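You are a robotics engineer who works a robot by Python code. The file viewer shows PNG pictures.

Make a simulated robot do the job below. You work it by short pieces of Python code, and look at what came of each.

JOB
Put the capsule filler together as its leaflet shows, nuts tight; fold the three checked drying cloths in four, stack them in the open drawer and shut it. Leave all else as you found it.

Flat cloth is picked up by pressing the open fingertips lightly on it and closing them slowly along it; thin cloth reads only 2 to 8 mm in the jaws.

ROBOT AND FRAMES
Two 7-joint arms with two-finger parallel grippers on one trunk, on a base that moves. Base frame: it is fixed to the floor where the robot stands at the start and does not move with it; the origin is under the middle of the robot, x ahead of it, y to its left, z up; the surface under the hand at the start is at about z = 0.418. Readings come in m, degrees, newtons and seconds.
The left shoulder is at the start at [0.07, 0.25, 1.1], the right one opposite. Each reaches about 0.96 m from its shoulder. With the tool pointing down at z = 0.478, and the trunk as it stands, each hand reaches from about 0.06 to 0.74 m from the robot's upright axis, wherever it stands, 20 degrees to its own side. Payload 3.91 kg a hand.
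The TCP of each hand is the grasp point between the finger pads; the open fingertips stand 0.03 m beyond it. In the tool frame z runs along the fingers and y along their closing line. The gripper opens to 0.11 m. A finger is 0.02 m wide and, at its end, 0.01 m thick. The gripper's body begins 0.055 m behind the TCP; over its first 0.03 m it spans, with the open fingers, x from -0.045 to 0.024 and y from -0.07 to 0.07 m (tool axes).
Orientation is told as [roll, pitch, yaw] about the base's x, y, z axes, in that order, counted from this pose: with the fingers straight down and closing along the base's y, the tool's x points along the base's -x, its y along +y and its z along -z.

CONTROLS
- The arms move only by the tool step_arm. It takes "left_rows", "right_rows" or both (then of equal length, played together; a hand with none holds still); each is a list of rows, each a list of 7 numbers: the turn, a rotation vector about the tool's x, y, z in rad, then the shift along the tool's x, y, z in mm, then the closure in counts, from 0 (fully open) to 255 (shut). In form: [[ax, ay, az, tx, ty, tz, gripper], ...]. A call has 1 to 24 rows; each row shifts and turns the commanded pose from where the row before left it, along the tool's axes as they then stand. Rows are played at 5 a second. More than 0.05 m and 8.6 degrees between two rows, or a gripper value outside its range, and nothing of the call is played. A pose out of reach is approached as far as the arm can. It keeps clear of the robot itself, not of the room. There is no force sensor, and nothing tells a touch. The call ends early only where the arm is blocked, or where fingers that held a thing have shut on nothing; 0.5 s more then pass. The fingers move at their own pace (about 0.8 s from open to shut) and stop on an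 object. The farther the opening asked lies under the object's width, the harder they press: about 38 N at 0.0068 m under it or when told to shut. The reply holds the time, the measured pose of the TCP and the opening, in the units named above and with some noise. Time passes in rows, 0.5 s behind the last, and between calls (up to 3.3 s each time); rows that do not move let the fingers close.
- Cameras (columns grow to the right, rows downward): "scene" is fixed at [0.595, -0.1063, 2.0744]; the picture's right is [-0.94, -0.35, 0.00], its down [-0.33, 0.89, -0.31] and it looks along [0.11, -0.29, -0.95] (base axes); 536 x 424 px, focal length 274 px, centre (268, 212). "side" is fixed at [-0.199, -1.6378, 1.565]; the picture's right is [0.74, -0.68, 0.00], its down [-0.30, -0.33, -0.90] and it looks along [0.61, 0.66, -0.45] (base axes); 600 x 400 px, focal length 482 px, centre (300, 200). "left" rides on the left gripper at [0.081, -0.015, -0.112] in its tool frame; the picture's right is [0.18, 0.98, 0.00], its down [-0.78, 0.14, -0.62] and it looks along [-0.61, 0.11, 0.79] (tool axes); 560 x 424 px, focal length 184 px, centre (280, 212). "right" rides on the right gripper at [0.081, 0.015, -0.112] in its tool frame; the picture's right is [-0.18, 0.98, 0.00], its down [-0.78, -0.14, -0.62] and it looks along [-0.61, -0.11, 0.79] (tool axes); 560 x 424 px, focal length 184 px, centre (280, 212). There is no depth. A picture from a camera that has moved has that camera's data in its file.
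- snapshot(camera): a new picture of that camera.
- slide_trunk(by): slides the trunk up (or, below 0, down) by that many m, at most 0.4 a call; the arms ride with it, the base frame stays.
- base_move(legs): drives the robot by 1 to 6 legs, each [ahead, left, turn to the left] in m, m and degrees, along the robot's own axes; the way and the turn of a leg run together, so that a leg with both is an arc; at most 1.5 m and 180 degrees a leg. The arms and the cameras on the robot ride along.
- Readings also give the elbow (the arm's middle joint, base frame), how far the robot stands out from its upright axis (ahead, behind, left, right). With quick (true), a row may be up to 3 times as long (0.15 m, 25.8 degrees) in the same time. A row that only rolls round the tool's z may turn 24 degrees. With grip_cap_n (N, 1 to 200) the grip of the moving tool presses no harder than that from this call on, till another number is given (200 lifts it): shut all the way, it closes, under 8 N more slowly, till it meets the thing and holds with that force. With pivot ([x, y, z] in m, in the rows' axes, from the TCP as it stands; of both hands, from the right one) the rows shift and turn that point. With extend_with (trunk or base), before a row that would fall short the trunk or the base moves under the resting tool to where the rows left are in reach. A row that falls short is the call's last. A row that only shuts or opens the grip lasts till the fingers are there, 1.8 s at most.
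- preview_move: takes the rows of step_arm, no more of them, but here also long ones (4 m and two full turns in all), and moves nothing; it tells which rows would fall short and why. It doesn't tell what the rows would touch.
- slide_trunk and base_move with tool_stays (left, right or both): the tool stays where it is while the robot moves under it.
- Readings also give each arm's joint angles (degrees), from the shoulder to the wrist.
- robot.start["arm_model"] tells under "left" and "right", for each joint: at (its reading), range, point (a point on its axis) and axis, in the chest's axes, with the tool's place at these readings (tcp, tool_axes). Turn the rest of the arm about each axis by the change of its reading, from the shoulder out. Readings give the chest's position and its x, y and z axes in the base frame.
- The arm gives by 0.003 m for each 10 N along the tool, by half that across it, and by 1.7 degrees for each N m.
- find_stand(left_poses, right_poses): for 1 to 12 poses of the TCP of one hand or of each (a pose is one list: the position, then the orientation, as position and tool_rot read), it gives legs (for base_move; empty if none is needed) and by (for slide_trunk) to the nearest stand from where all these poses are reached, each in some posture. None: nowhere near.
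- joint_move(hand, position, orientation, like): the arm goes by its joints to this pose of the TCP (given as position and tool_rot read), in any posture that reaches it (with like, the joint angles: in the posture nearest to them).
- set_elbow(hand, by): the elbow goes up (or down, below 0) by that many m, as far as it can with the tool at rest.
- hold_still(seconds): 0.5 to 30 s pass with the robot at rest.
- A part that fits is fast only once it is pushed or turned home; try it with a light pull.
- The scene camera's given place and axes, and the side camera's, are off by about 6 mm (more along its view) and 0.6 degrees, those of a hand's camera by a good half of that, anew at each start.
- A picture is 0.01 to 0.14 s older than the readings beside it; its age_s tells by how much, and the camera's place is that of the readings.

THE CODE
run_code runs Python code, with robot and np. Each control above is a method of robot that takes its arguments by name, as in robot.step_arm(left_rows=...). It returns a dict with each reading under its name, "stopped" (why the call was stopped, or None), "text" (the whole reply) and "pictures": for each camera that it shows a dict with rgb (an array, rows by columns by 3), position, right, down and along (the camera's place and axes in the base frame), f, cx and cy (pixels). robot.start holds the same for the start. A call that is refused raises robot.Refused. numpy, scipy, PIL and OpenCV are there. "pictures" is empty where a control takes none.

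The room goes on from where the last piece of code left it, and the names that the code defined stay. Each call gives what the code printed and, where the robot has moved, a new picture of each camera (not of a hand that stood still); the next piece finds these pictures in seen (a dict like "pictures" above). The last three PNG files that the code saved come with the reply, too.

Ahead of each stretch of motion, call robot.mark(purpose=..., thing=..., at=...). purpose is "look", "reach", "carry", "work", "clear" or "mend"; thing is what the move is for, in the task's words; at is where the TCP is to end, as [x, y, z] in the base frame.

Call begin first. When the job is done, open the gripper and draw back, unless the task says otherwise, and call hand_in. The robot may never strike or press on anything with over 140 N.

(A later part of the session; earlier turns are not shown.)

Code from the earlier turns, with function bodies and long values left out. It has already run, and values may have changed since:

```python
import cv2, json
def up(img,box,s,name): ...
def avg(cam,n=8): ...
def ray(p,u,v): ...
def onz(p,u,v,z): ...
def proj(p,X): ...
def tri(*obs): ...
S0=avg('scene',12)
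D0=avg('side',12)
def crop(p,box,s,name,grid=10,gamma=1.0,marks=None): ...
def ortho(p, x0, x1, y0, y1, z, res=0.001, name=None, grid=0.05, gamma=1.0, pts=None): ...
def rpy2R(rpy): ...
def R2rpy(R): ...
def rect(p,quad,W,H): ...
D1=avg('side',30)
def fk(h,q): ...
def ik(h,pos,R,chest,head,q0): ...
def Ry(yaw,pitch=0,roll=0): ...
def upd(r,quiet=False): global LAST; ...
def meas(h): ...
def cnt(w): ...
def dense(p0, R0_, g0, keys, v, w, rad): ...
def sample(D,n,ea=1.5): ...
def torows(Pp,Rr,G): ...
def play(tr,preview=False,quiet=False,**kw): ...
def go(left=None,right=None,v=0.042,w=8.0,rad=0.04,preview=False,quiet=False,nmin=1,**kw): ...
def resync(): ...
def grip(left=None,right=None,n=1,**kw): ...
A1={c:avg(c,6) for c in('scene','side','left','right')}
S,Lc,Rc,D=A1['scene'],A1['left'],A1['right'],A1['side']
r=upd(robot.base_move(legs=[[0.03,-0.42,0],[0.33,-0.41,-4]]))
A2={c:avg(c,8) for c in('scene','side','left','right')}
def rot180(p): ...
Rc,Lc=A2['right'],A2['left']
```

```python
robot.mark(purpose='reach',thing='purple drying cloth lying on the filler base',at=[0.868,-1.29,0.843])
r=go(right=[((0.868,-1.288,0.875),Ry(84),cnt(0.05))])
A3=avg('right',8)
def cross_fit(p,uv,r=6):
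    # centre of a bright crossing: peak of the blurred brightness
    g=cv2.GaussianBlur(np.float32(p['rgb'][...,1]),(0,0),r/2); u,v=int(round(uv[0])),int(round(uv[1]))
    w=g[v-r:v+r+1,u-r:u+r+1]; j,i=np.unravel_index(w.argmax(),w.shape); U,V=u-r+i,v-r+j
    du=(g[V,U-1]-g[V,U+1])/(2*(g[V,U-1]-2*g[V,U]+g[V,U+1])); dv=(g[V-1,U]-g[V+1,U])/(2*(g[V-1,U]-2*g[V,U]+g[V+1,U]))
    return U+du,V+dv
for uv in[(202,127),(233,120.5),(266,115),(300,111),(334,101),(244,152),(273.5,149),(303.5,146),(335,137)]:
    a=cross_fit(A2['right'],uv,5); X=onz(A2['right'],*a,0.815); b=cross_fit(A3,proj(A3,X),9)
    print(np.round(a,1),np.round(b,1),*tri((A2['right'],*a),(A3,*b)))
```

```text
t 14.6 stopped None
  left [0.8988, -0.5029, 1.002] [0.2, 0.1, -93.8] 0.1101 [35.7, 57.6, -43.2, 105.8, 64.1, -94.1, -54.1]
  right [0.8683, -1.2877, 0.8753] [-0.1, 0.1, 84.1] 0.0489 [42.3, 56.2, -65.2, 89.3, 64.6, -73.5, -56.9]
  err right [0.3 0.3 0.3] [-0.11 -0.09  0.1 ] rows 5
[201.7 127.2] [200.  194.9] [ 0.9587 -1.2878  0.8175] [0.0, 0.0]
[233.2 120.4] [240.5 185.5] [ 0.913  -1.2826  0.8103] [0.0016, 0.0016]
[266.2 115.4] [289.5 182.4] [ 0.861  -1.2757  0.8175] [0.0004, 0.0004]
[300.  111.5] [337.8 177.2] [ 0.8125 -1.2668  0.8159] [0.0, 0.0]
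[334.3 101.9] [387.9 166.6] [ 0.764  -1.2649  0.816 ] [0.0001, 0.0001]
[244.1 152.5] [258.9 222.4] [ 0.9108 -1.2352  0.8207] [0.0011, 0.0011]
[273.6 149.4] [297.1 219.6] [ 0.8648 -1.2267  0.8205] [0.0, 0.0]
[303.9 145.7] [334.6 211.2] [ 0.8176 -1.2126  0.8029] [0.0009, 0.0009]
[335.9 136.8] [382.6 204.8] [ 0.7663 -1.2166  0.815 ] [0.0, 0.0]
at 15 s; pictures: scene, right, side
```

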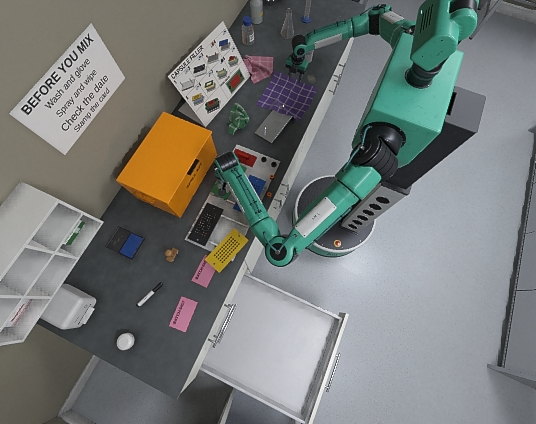

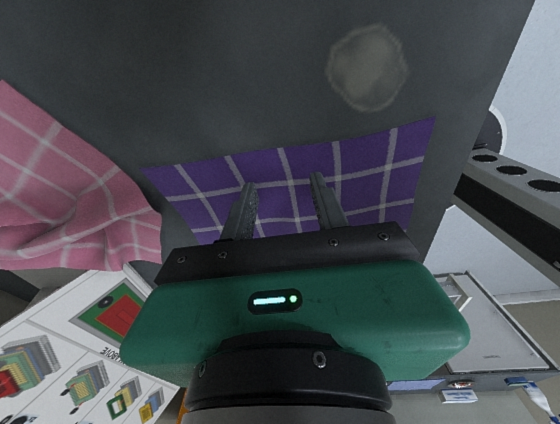

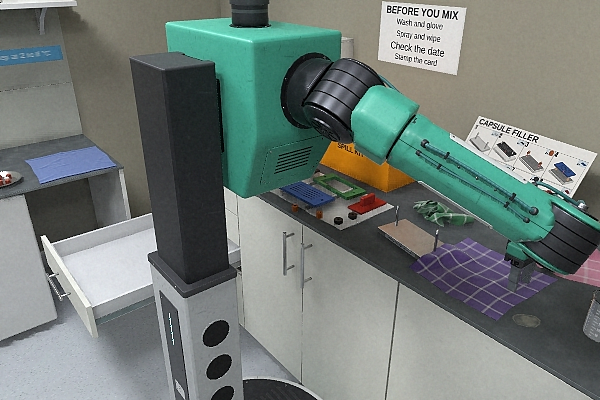

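```python
r=go(right=[((0.868,-1.288,0.843),None,None)],v=0.015)
```

```text
t 15.7 stopped None
  left [0.8978, -0.5015, 1.0017] [0.3, 0.0, -93.8] 0.1101 [35.8, 57.4, -43.3, 105.5, 64.0, -94.1, -54.2]
  right [0.8685, -1.2872, 0.8542] [-0.3, 0.4, 84.0] 0.0489 [41.2, 54.4, -65.6, 86.3, 63.4, -71.6, -57.7]
  err right [ 0.5  0.8 11.2] [-0.43 -0.26  0.  ] rows 4
at 16 s; pictures: scene, right, side
```

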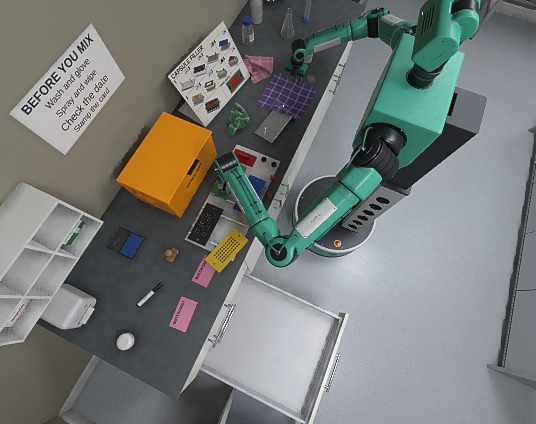

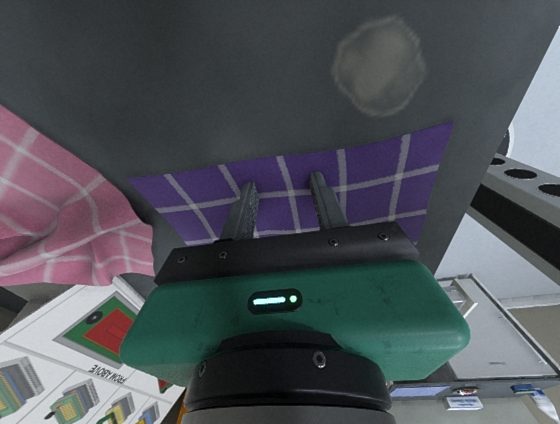

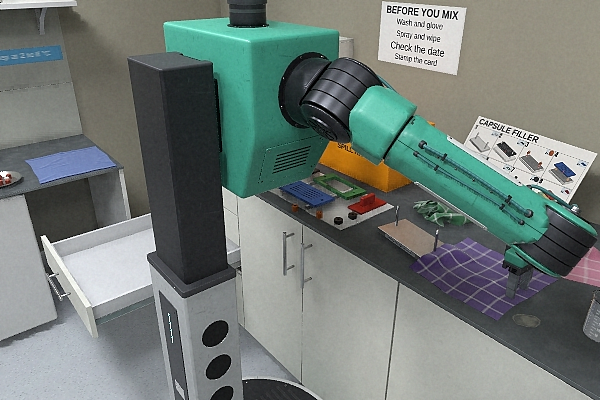

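```python
A4=avg('right',8)
print(A3['position'],A4['position'])
for uv in[(202,127),(266,115),(300,111),(334,101),(335,137)]:
    a=cross_fit(A2['right'],uv,5); X=onz(A2['right'],*a,0.817); b=cross_fit(A4,proj(A4,X),9)
    print(np.round(a,1),np.round(b,1),*tri((A2['right'],*a),(A4,*b)))
robot.mark(purpose='work',thing='purple drying cloth',at=[0.868,-1.288,0.853])
r=go(right=[((0.868,-1.288,0.8525),None,None)],v=0.015)
r=grip(right=255,n=8)
crop(avg('right',4),(200,120,380,250),6,'a.png',gamma=0.7)
```

```text
[ 0.8449 -1.3671  0.9868] [ 0.8445 -1.366   0.9663]
[201.7 127.2] [192.7 206. ] [ 0.9587 -1.288   0.818 ] [0.0002, 0.0002]
[266.2 115.4] [290.1 193.1] [ 0.8612 -1.2758  0.8179] [0.0007, 0.0007]
[300.  111.5] [342.7 187.6] [ 0.8129 -1.2666  0.8156] [0.0004, 0.0004]
[334.3 101.9] [398.7 175.8] [ 0.7638 -1.2646  0.815 ] [0.0002, 0.0002]
[335.9 136.8] [392.3 214.2] [ 0.765  -1.2157  0.8114] [0.0007, 0.0007]
t 16.5 stopped None
  left [0.8991, -0.5023, 1.002] [0.2, 0.1, -93.7] 0.1101 [35.8, 57.5, -43.3, 105.7, 64.1, -94.2, -54.1]
  right [0.8684, -1.2872, 0.8544] [-0.2, 0.3, 84.0] 0.0489 [41.1, 54.8, -65.5, 87.0, 63.4, -71.8, -57.4]
  err right [0.4 0.8 1.9] [-0.32 -0.17  0.  ] rows 3
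t 19.9 stopped None
  left [0.8986, -0.5021, 1.0021] [0.2, 0.1, -93.7] 0.1101 [35.7, 57.6, -43.3, 105.7, 64.1, -94.1, -54.1]
  right [0.8685, -1.2873, 0.8545] [0.0, 0.2, 84.0] 0.0024 [41.1, 54.6, -65.4, 86.7, 63.6, -71.9, -57.6]
at 20 s; pictures: scene, right, side, a.png
```

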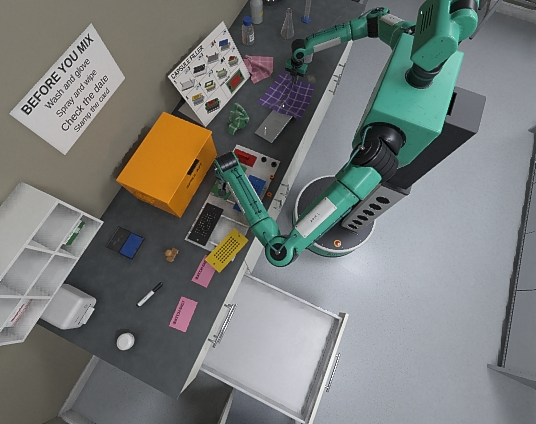

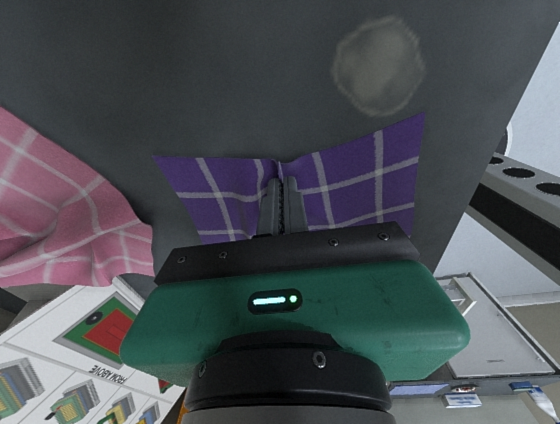

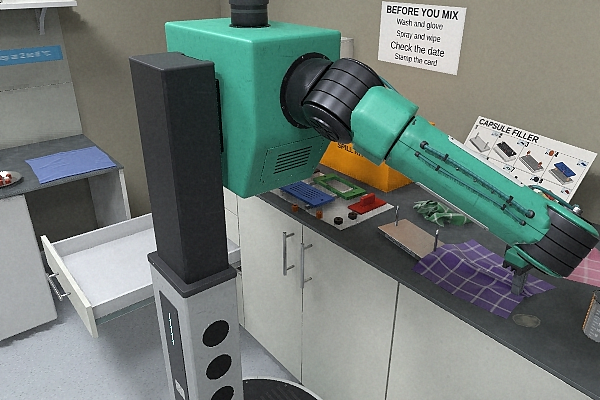

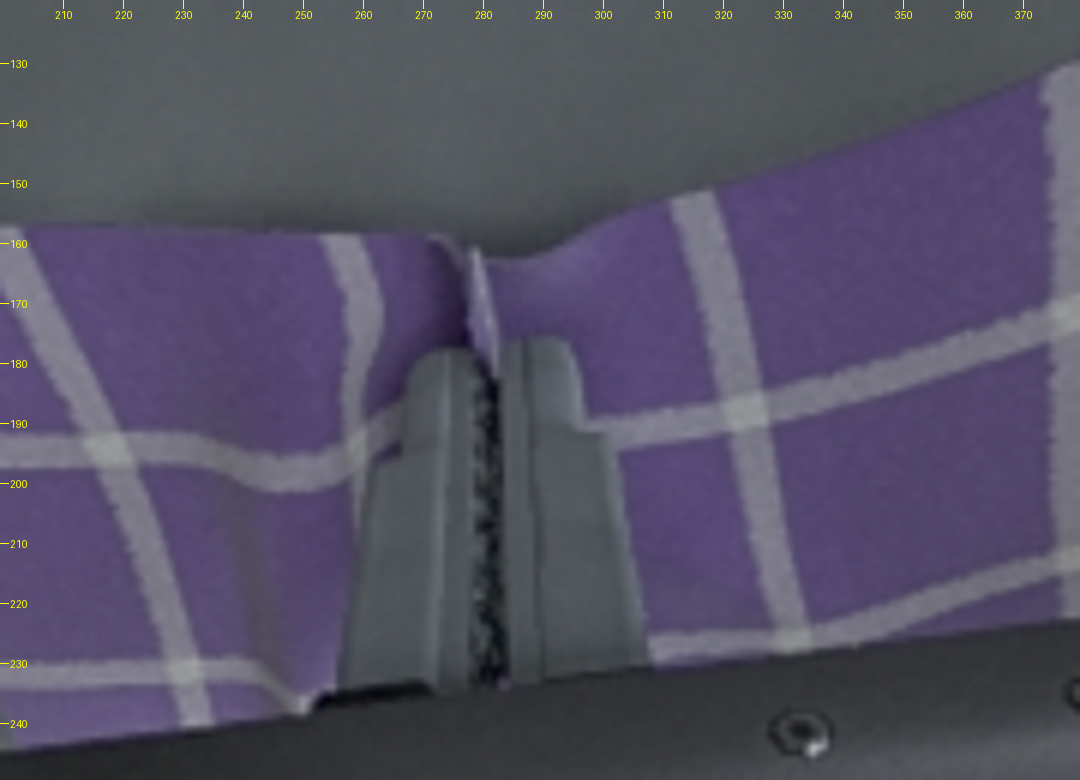

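```python
robot.mark(purpose='carry',thing='purple drying cloth',at=[0.862,-1.358,0.854])
r=go(right=[((0.867,-1.295,0.866),None,None),((0.862,-1.352,0.866),None,None),((0.862,-1.358,0.8535),None,None)],v=0.018,rad=0.01)
crop(avg('side',4),(360,180,600,360),5,'a.png')
crop(avg('scene',4),(215,30,335,150),8,'b.png')
```

```text
t 21.8 stopped None
  left [0.8989, -0.5019, 1.0018] [0.2, 0.1, -93.8] 0.1101 [35.7, 57.6, -43.3, 105.8, 64.1, -94.1, -54.1]
  right [0.8624, -1.3534, 0.8551] [0.1, -0.4, 84.1] 0.0021 [41.0, 58.9, -65.1, 81.9, 68.9, -68.5, -66.6]
  err right [0.4 4.6 1.6] [0.41 0.06 0.1 ] rows 7
at 22 s; pictures: scene, right, side, a.png, b.png
```

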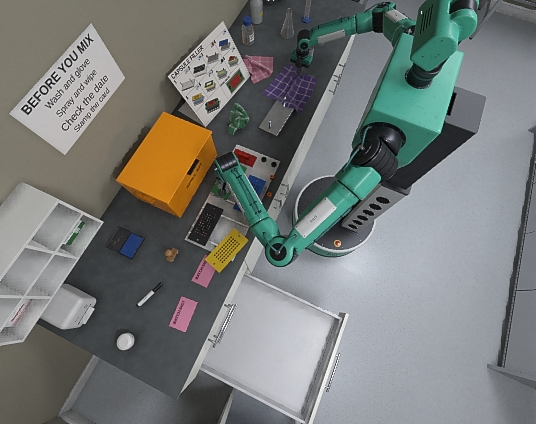

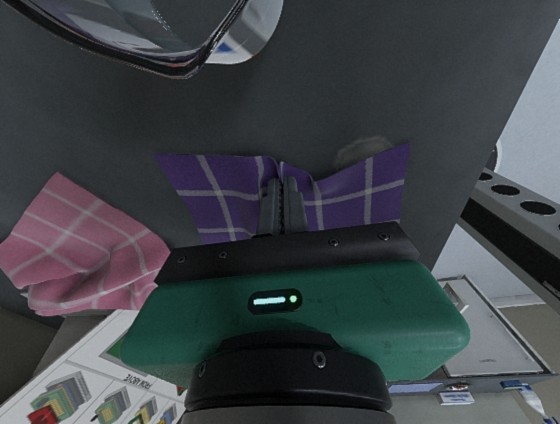

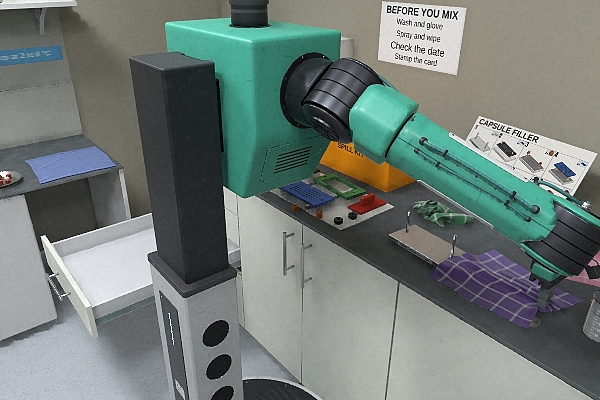

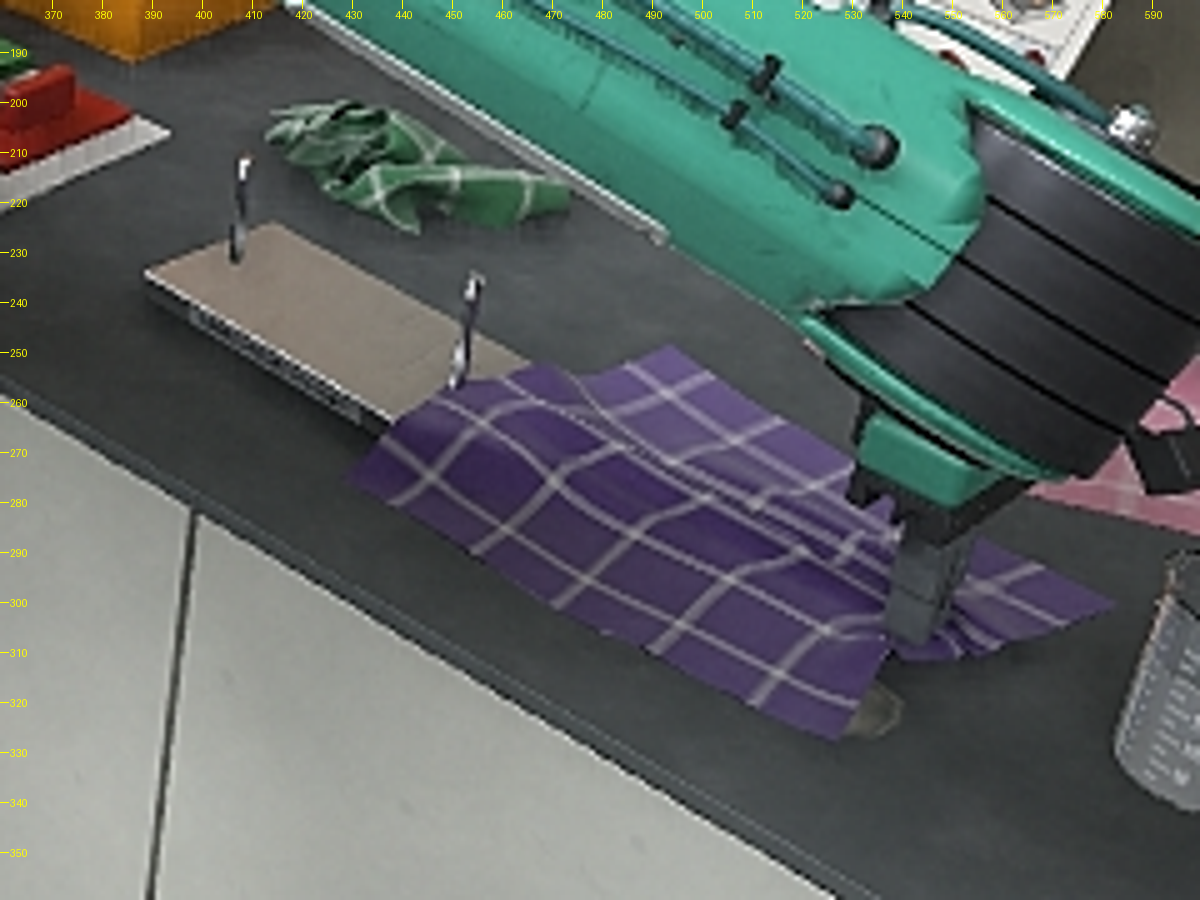

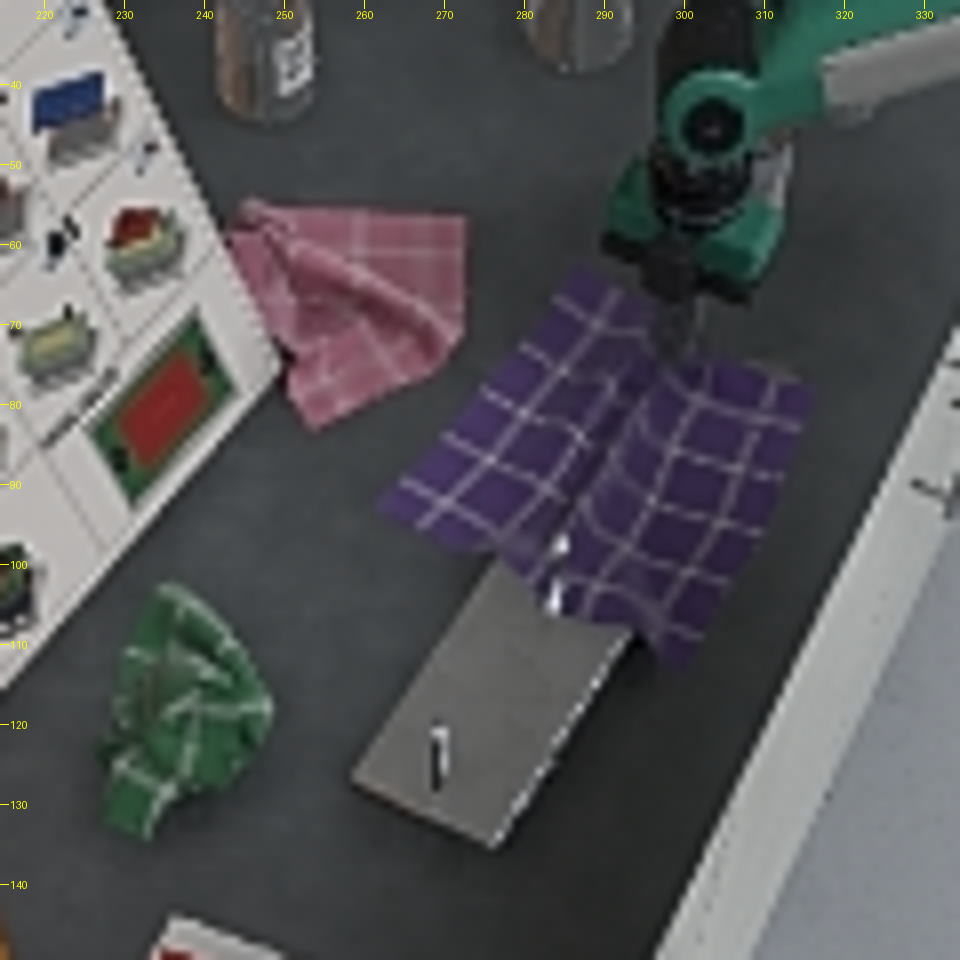

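```python
D5=avg('side',24); S5=avg('scene',24)
crop(D5,(425,228,490,285),16,'a.png',gamma=0.8)
crop(S5,(265,85,305,120),24,'b.png',gamma=0.7)
crop(D1,(405,222,470,279),16,'c.png',gamma=0.8)
for k,a,b in[('p1top',(269.3,120.5),(408.3,210.5)),('p2top',(284.6,96.5),(454.5,234)),('p1bot',(268.7,127.5),(406.5,231.5)),('p2bot',(283.7,106),(450.7,256.5)),('fl',(276.3,135.4),(388,234)),('bl',(258.2,126.5),(414,224))]:
    print(k,*tri((S5,*a),(D5,*b)))
```

```text
p1top [ 0.8916 -0.9241  0.8989] [0.0029, 0.0029]
p2top [ 0.8681 -1.0913  0.8995] [0.0038, 0.0038]
p1bot [ 0.8944 -0.9273  0.8292] [0.0003, 0.0003]
p2bot [ 0.8688 -1.0906  0.8267] [0.004, 0.004]
fl [ 0.8413 -0.8974  0.828 ] [0.0009, 0.0009]
bl [ 0.9496 -0.9147  0.8286] [0.0003, 0.0003]
at 22 s; pictures: a.png, b.png, c.png
```

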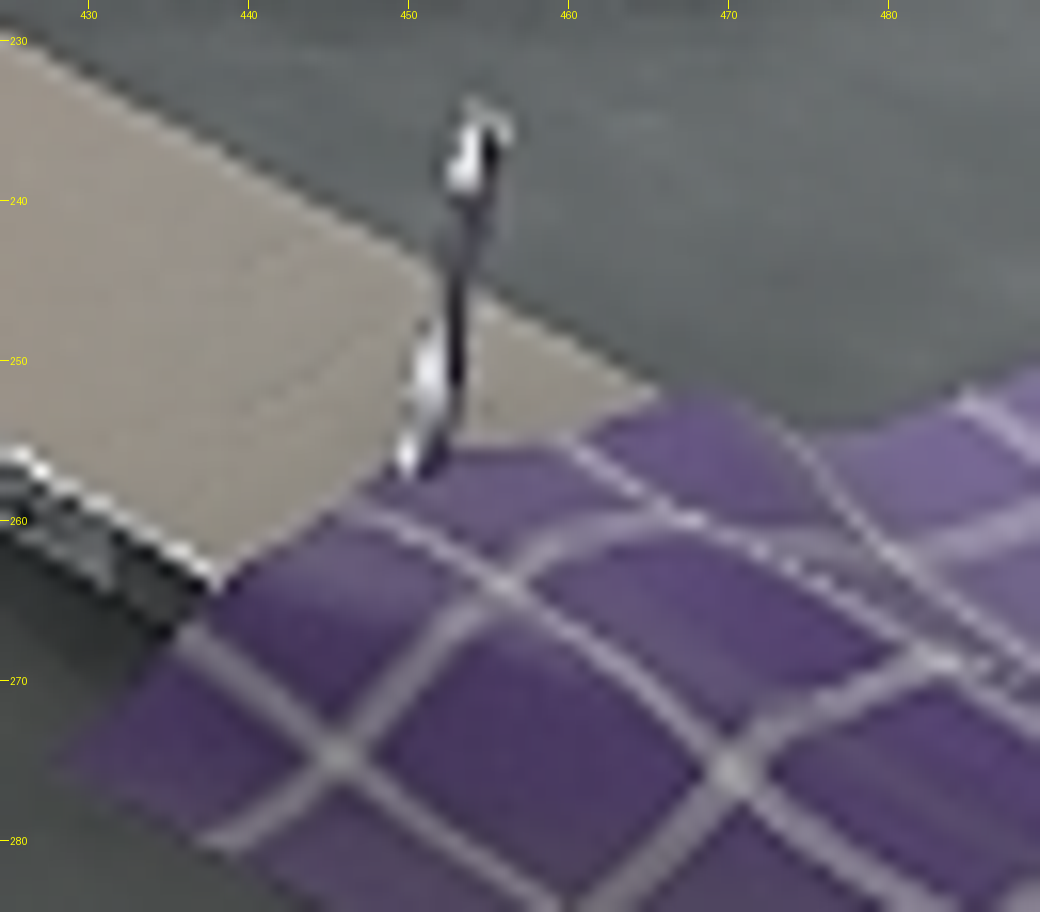

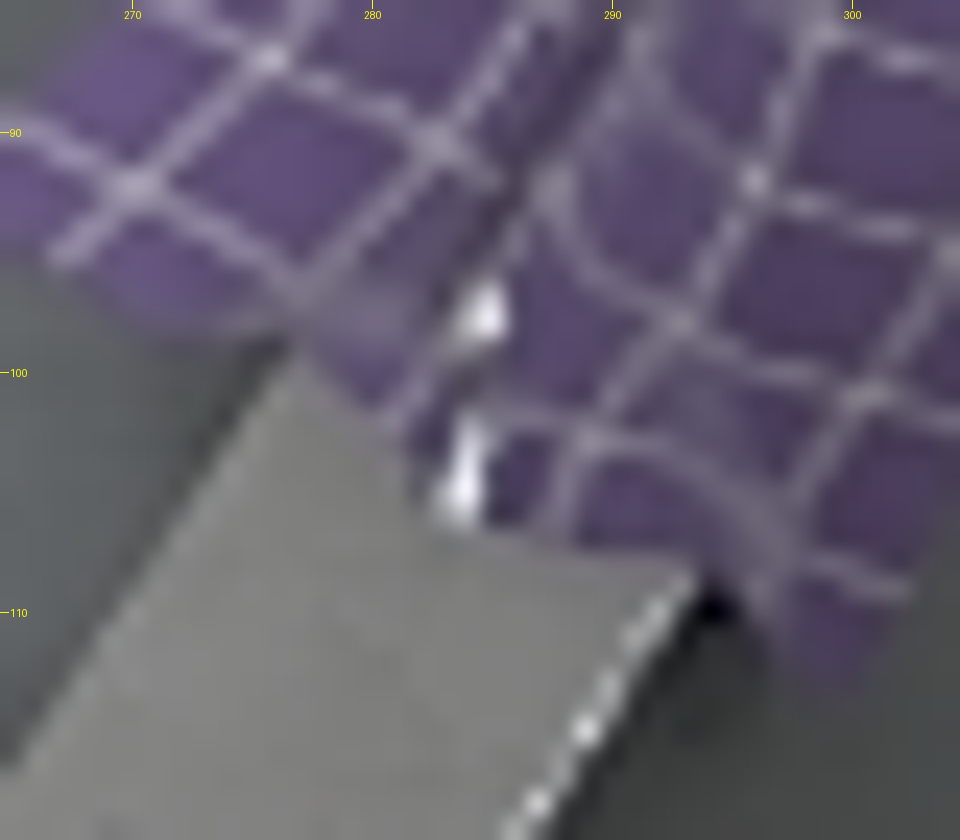

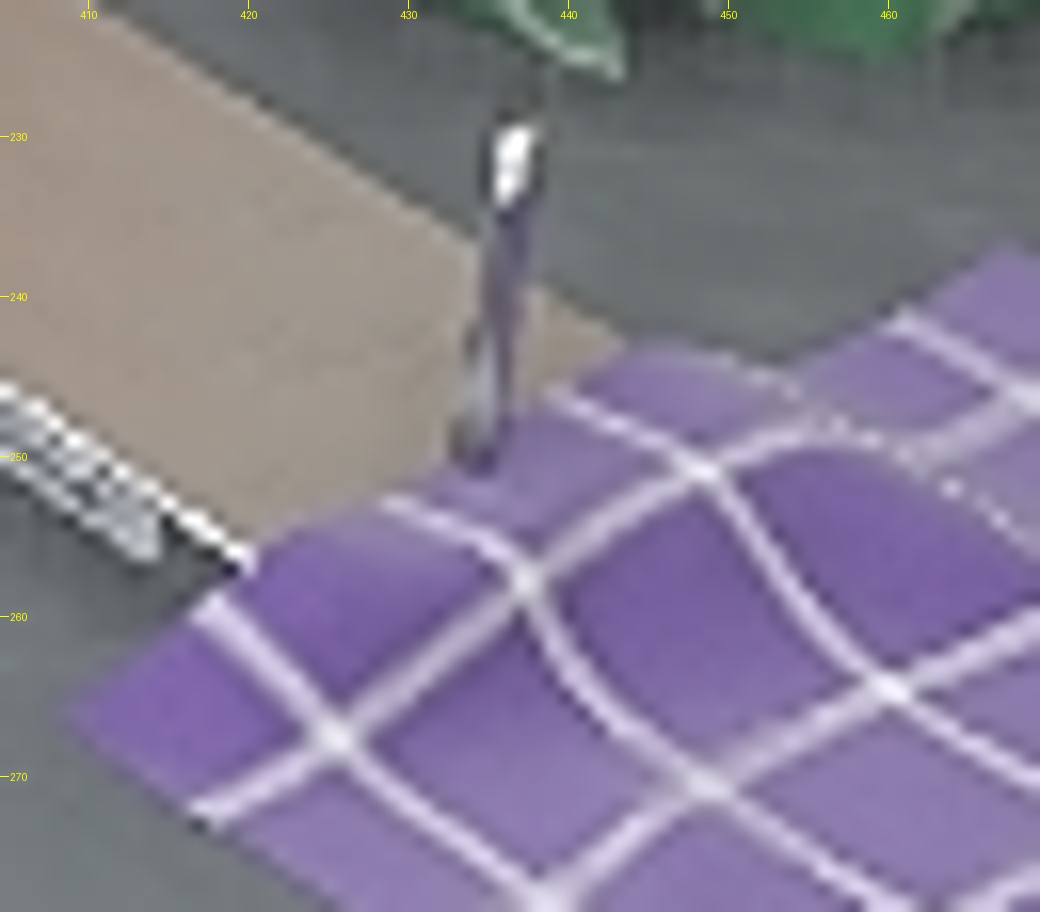

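```python
robot.mark(purpose='mend',thing='purple drying cloth caught on the post',at=[0.866,-1.125,0.93])
r=go(right=[((0.862,-1.3525,0.853),None,None)],quiet=True)
r=grip(right=cnt(0.062),n=5)
r=go(right=[((0.862,-1.345,0.89),None,None,0.025),((0.866,-1.14,0.935),Ry(82),cnt(0.05))])
A6=avg('right',8)
crop(A6,(160,60,420,250),5,'a.png',gamma=0.7)
```

```text
t 24.5 stopped None
  left [0.8987, -0.5024, 1.0022] [0.2, 0.1, -93.8] 0.1101 [35.7, 57.6, -43.3, 105.7, 64.1, -94.1, -54.1]
  right [0.8618, -1.3521, 0.8547] [0.0, -0.1, 84.3] 0.0615 [41.0, 58.8, -65.2, 82.3, 68.2, -68.6, -66.0]
t 26.6 stopped None
  left [0.8989, -0.5023, 1.0021] [0.2, 0.1, -93.8] 0.1101 [35.8, 57.6, -43.2, 105.9, 64.2, -94.2, -54.0]
  right [0.8654, -1.1393, 0.9353] [-0.2, 0.2, 81.9] 0.0513 [47.4, 47.1, -66.9, 102.3, 60.5, -86.1, -35.4]
  err right [-0.6  0.7  0.3] [-0.23 -0.17 -0.1 ] rows 8
at 27 s; pictures: scene, right, side, a.png
```

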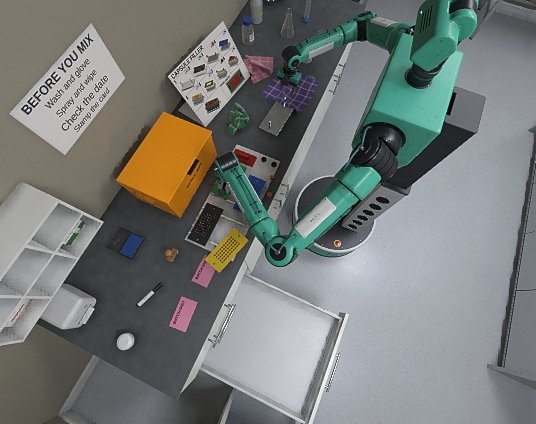

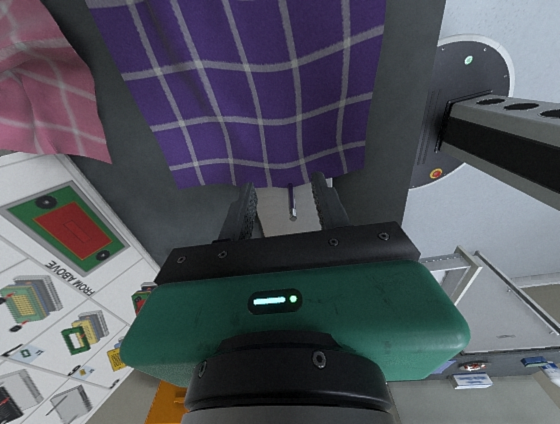

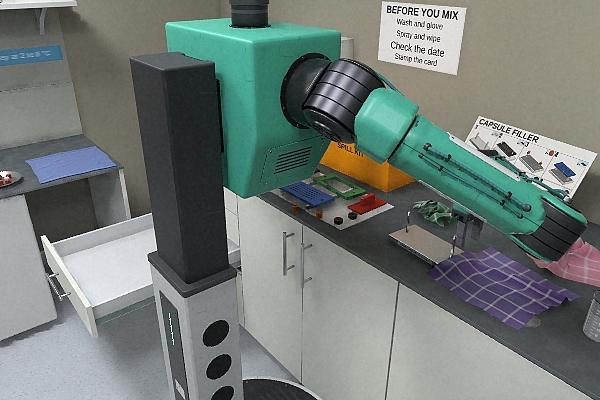

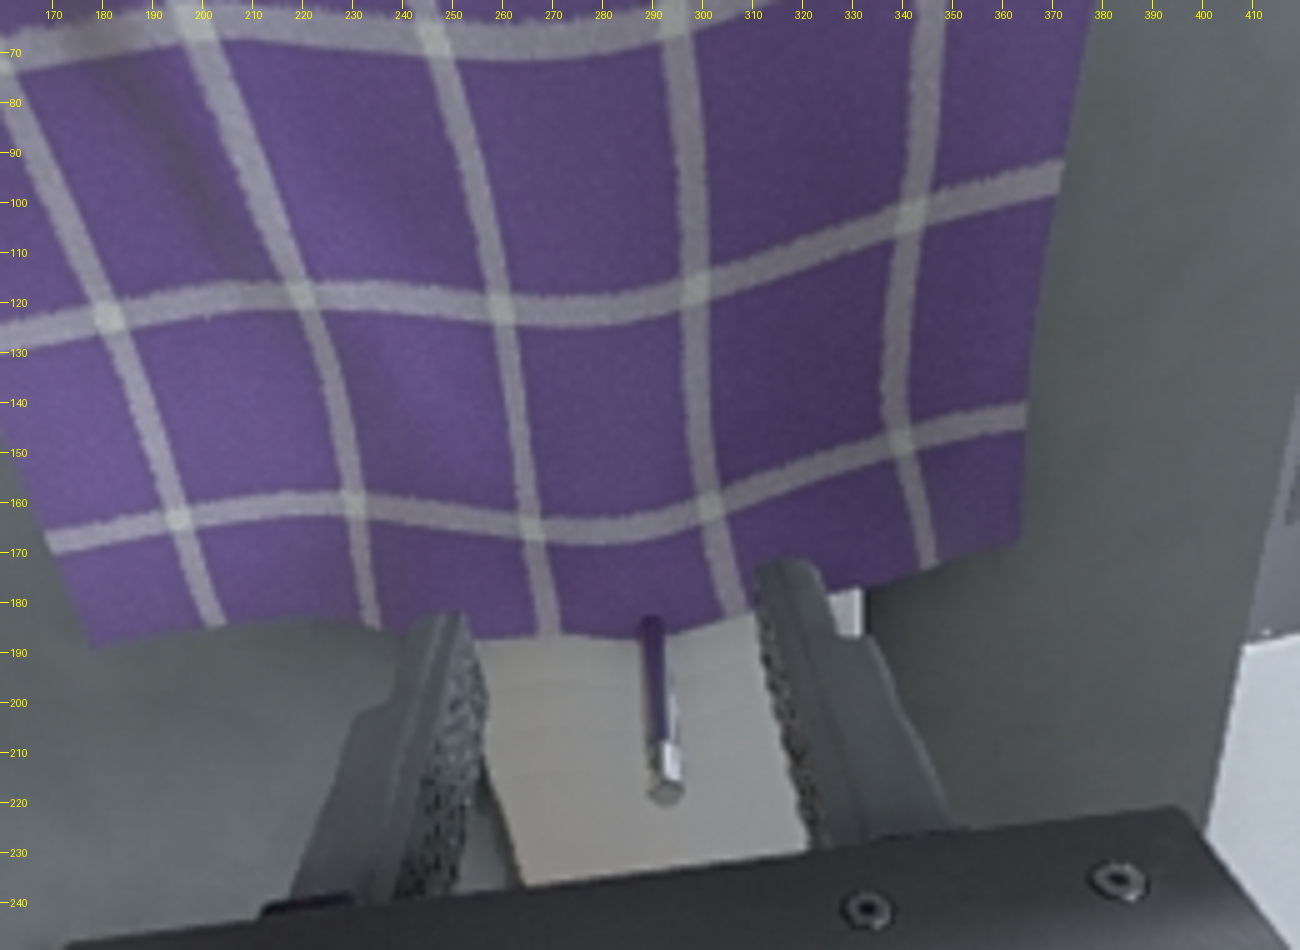

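```python
D6=avg('side',8)
print(tri((A6,292.7,217.7),(D6,454.4,234.5)),tri((A6,289.7,184.5),(D6,450.8,256)))
for z in(0.83,0.835): print(onz(A6,289.7,184.5,z))
for z in(0.9,0.905): print(onz(A6,292.7,217.7,z),onz(A6,289.3,217.7,z),onz(A6,296.2,217.7,z))
ortho(A6,0.68,1.08,-1.3,-0.98,0.834,0.0004,'a.png',gamma=0.7,grid=0.02)
```

```text
(array([ 0.8649, -1.0978,  0.9023]), [0.0021, 0.0021]) (array([ 0.8649, -1.0982,  0.8342]), [0.0023, 0.0023])
[ 0.8655 -1.0985  0.83  ]
[ 0.8649 -1.1013  0.835 ]
[ 0.8651 -1.0986  0.9   ] [ 0.8684 -1.0997  0.9   ] [ 0.8616 -1.0974  0.9   ]
[ 0.8642 -1.1026  0.905 ] [ 0.8674 -1.1037  0.905 ] [ 0.8609 -1.1015  0.905 ]
at 27 s; pictures: a.png
```

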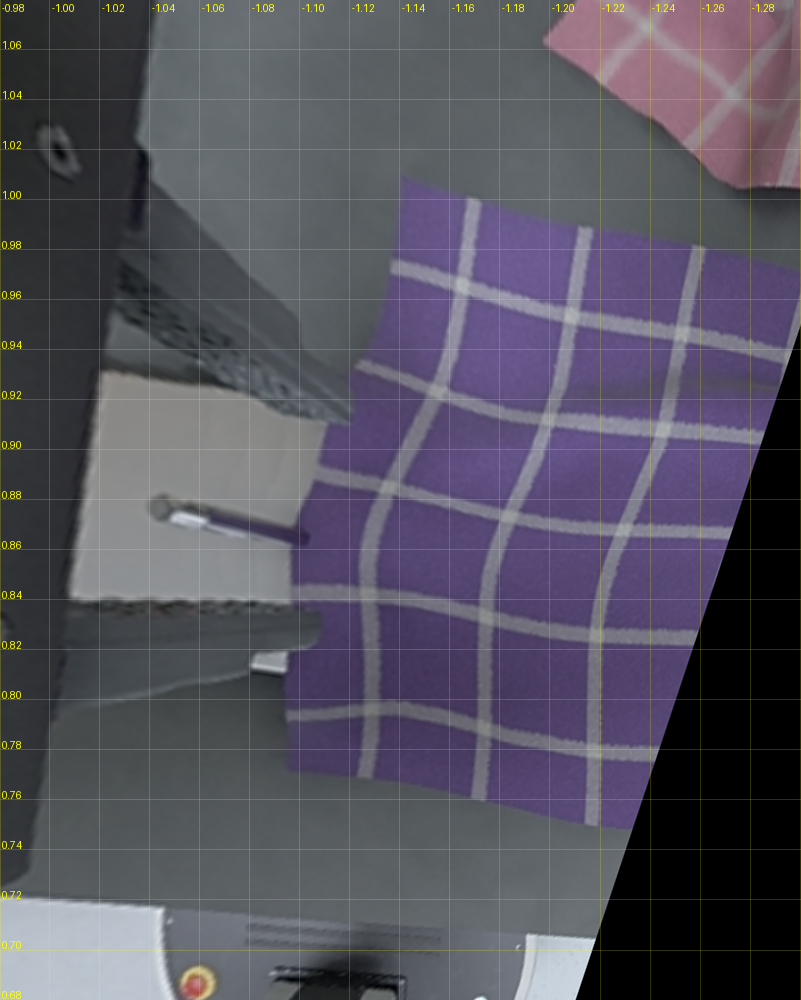

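```python
robot.mark(purpose='reach',thing='edge of the purple drying cloth at the post',at=[0.861,-1.121,0.871])
r=go(right=[((0.861,-1.121,0.905),None,cnt(0.045)),((0.861,-1.121,0.871),None,None,0.012)],v=0.025,rad=0.015)
A7=avg('right',8)
crop(A7,(200,120,380,250),6,'a.png',gamma=0.7)
```

```text
t 28.3 stopped None
  left [0.8987, -0.502, 1.002] [0.2, 0.1, -93.7] 0.1101 [35.8, 57.6, -43.2, 105.8, 64.1, -94.2, -54.1]
  right [0.8607, -1.1201, 0.8725] [-0.2, 0.2, 81.9] 0.0453 [43.5, 43.1, -69.3, 97.1, 55.5, -81.1, -35.2]
  err right [-0.3  0.9  1.5] [-0.23 -0.17 -0.1 ] rows 6
at 29 s; pictures: scene, right, side, a.png
```

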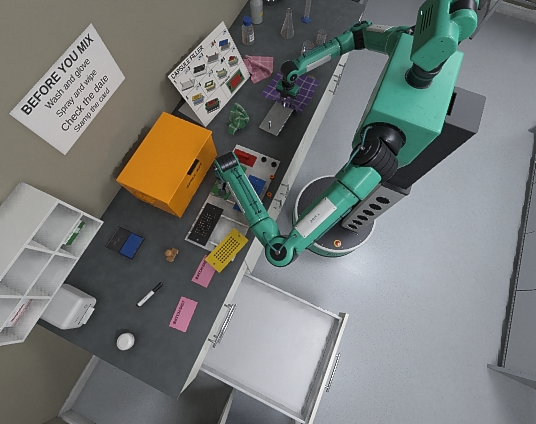

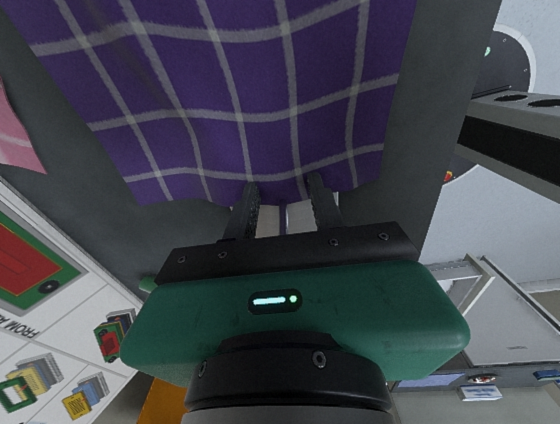

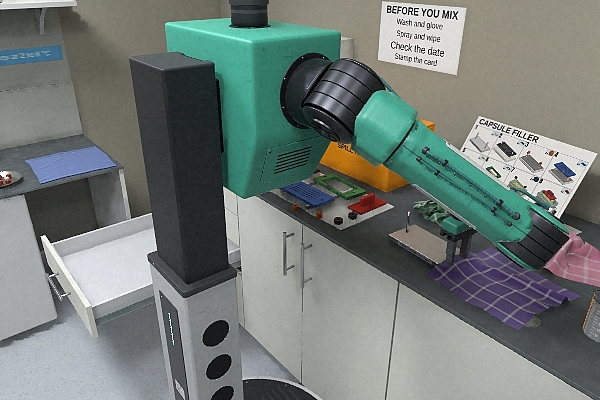

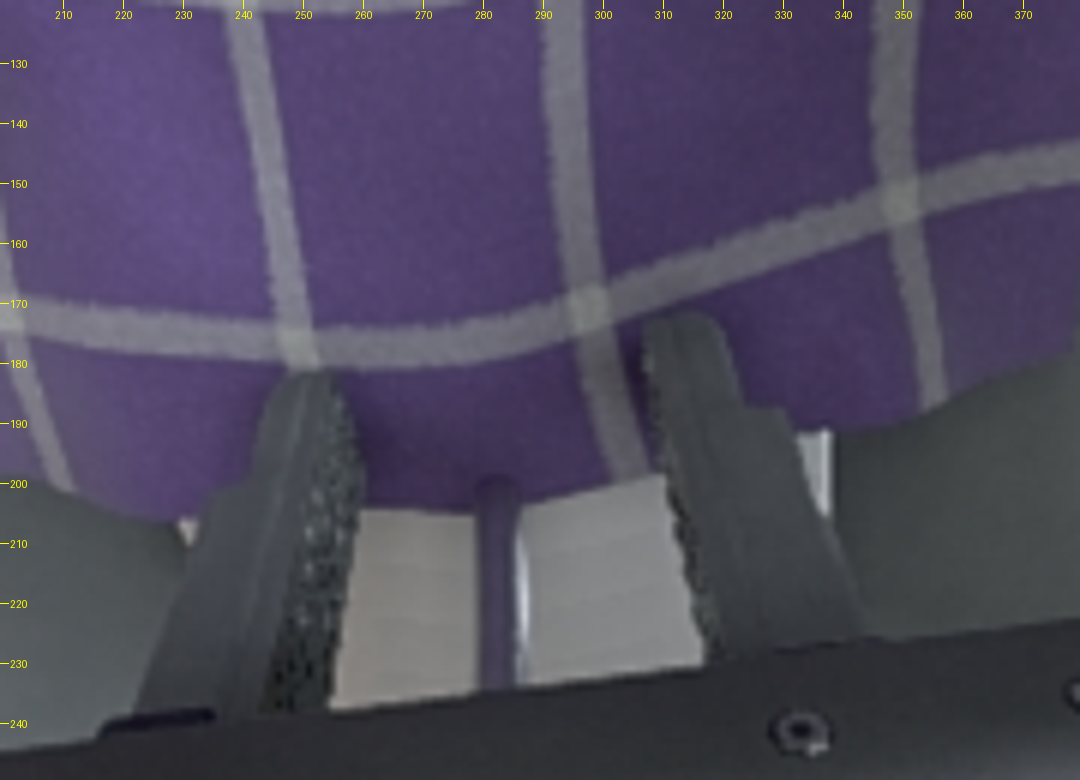

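```python
robot.mark(purpose='work',thing='edge of the purple drying cloth at the post',at=[0.862,-1.118,0.965])
r=grip(right=255,n=6)
r=go(right=[((0.862,-1.119,0.912),None,None)],v=0.012)
crop(avg('right',6),(200,120,380,250),6,'a.png',gamma=0.7)
crop(avg('side',6),(370,190,520,310),7,'b.png',gamma=0.8)
```

```text
t 35.5 stopped None
  left [0.8989, -0.5021, 1.0019] [0.2, 0.1, -93.8] 0.1101 [35.8, 57.6, -43.2, 105.9, 64.2, -94.2, -54.0]
  right [0.8626, -1.1208, 0.8734] [-0.2, 0.1, 81.8] 0.0078 [43.5, 43.1, -69.2, 97.0, 55.7, -81.1, -35.3]
t 36.8 stopped None
  left [0.8991, -0.5022, 1.002] [0.2, 0.1, -93.8] 0.1101 [35.8, 57.7, -43.2, 105.9, 64.2, -94.2, -54.0]
  right [0.8616, -1.118, 0.9102] [0.1, 0.3, 82.1] 0.0021 [45.6, 44.2, -67.9, 100.9, 57.8, -85.2, -34.0]
  err right [-0.4  1.  -1.8] [-0.28  0.14  0.1 ] rows 5
at 37 s; pictures: scene, right, side, a.png, b.png
```

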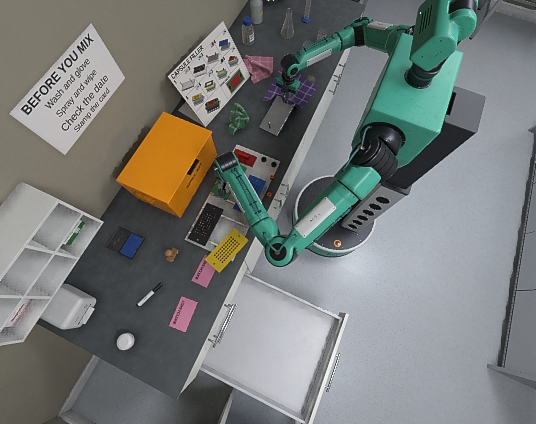

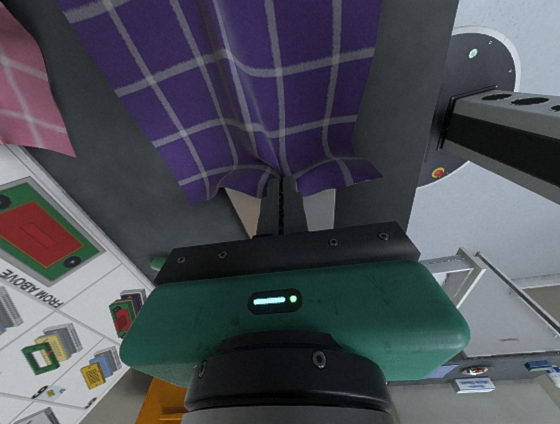

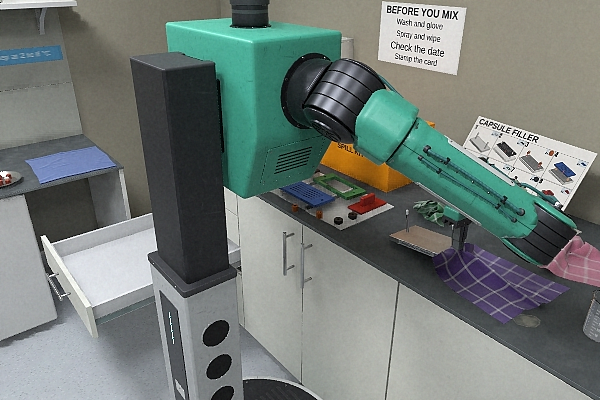

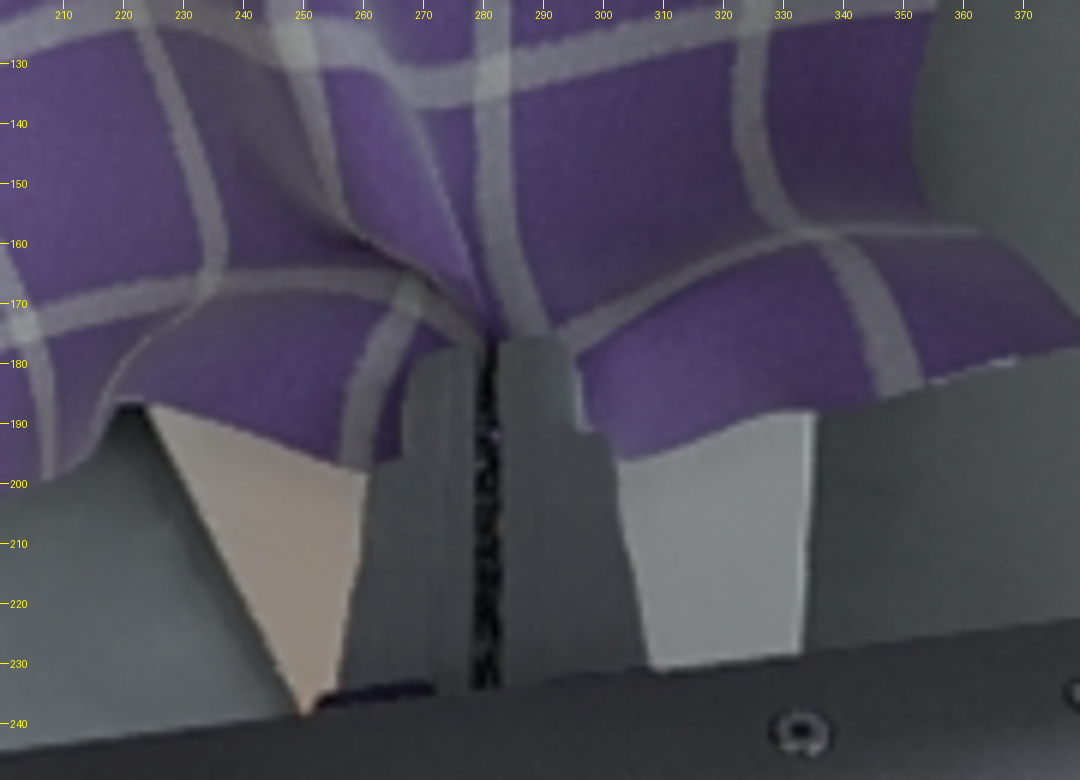

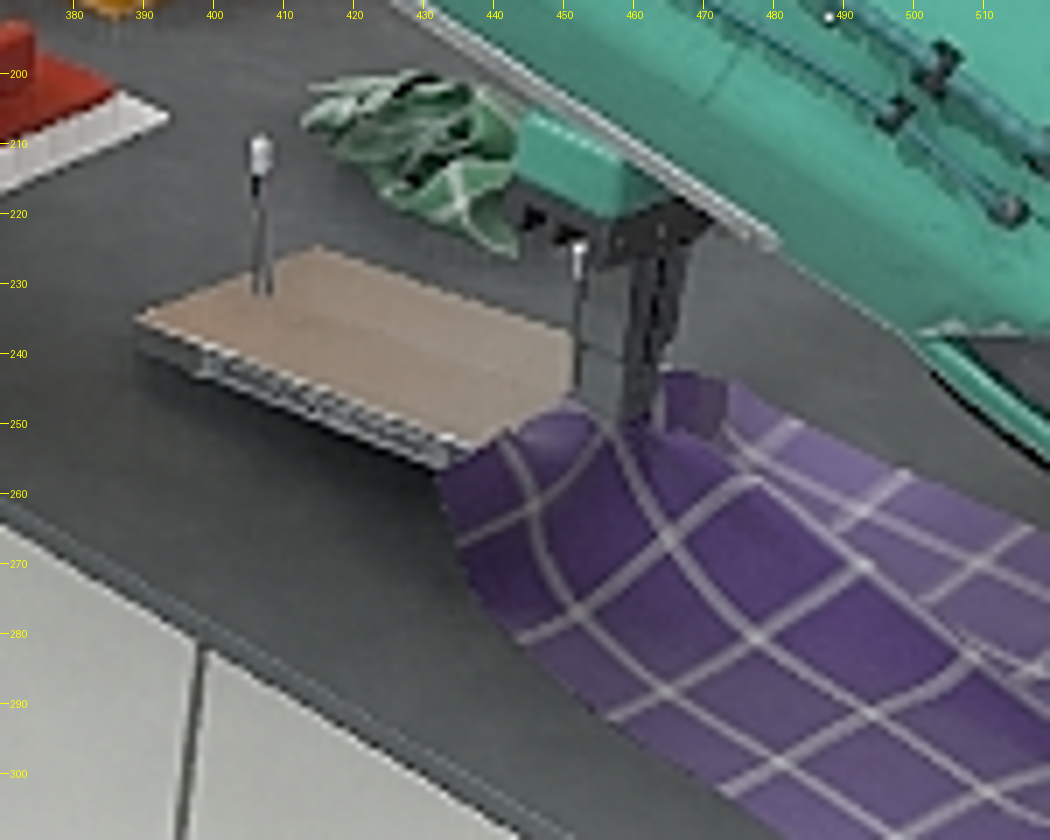

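```python
robot.mark(purpose='mend',thing='filler base, to hold it while the purple cloth is freed',at=[0.892,-0.925,0.96])
r=go(right=[((0.862,-1.121,0.876),None,None,0.006)],left=[((0.893,-0.84,0.985),Ry(-98),cnt(0.06)),((0.892,-0.90,0.955),None,cnt(0.05),0.03)])
B1=avg('left',8)
crop(B1,(190,100,390,250),6,'a.png',gamma=0.7)
crop(avg('side',6),(370,190,520,310),7,'b.png',gamma=0.8)
```

```text
t 40.2 stopped None
  left [0.8918, -0.8993, 0.955] [-0.1, -0.2, -98.0] 0.051 [48.6, 11.0, -65.4, 88.4, 48.3, -100.1, -29.8]
  right [0.8617, -1.1219, 0.8787] [0.0, 0.2, 82.0] 0.0018 [43.6, 43.2, -68.8, 97.6, 55.9, -81.9, -35.4]
  err left [-0.2  0.7  0. ] [-0.18  0.13 -0.  ] rows 12
  err right [-0.3 -0.9  2.7] [-0.2   0.03 -0.  ] rows 12
at 40 s; pictures: scene, right, left, side, a.png, b.png
```

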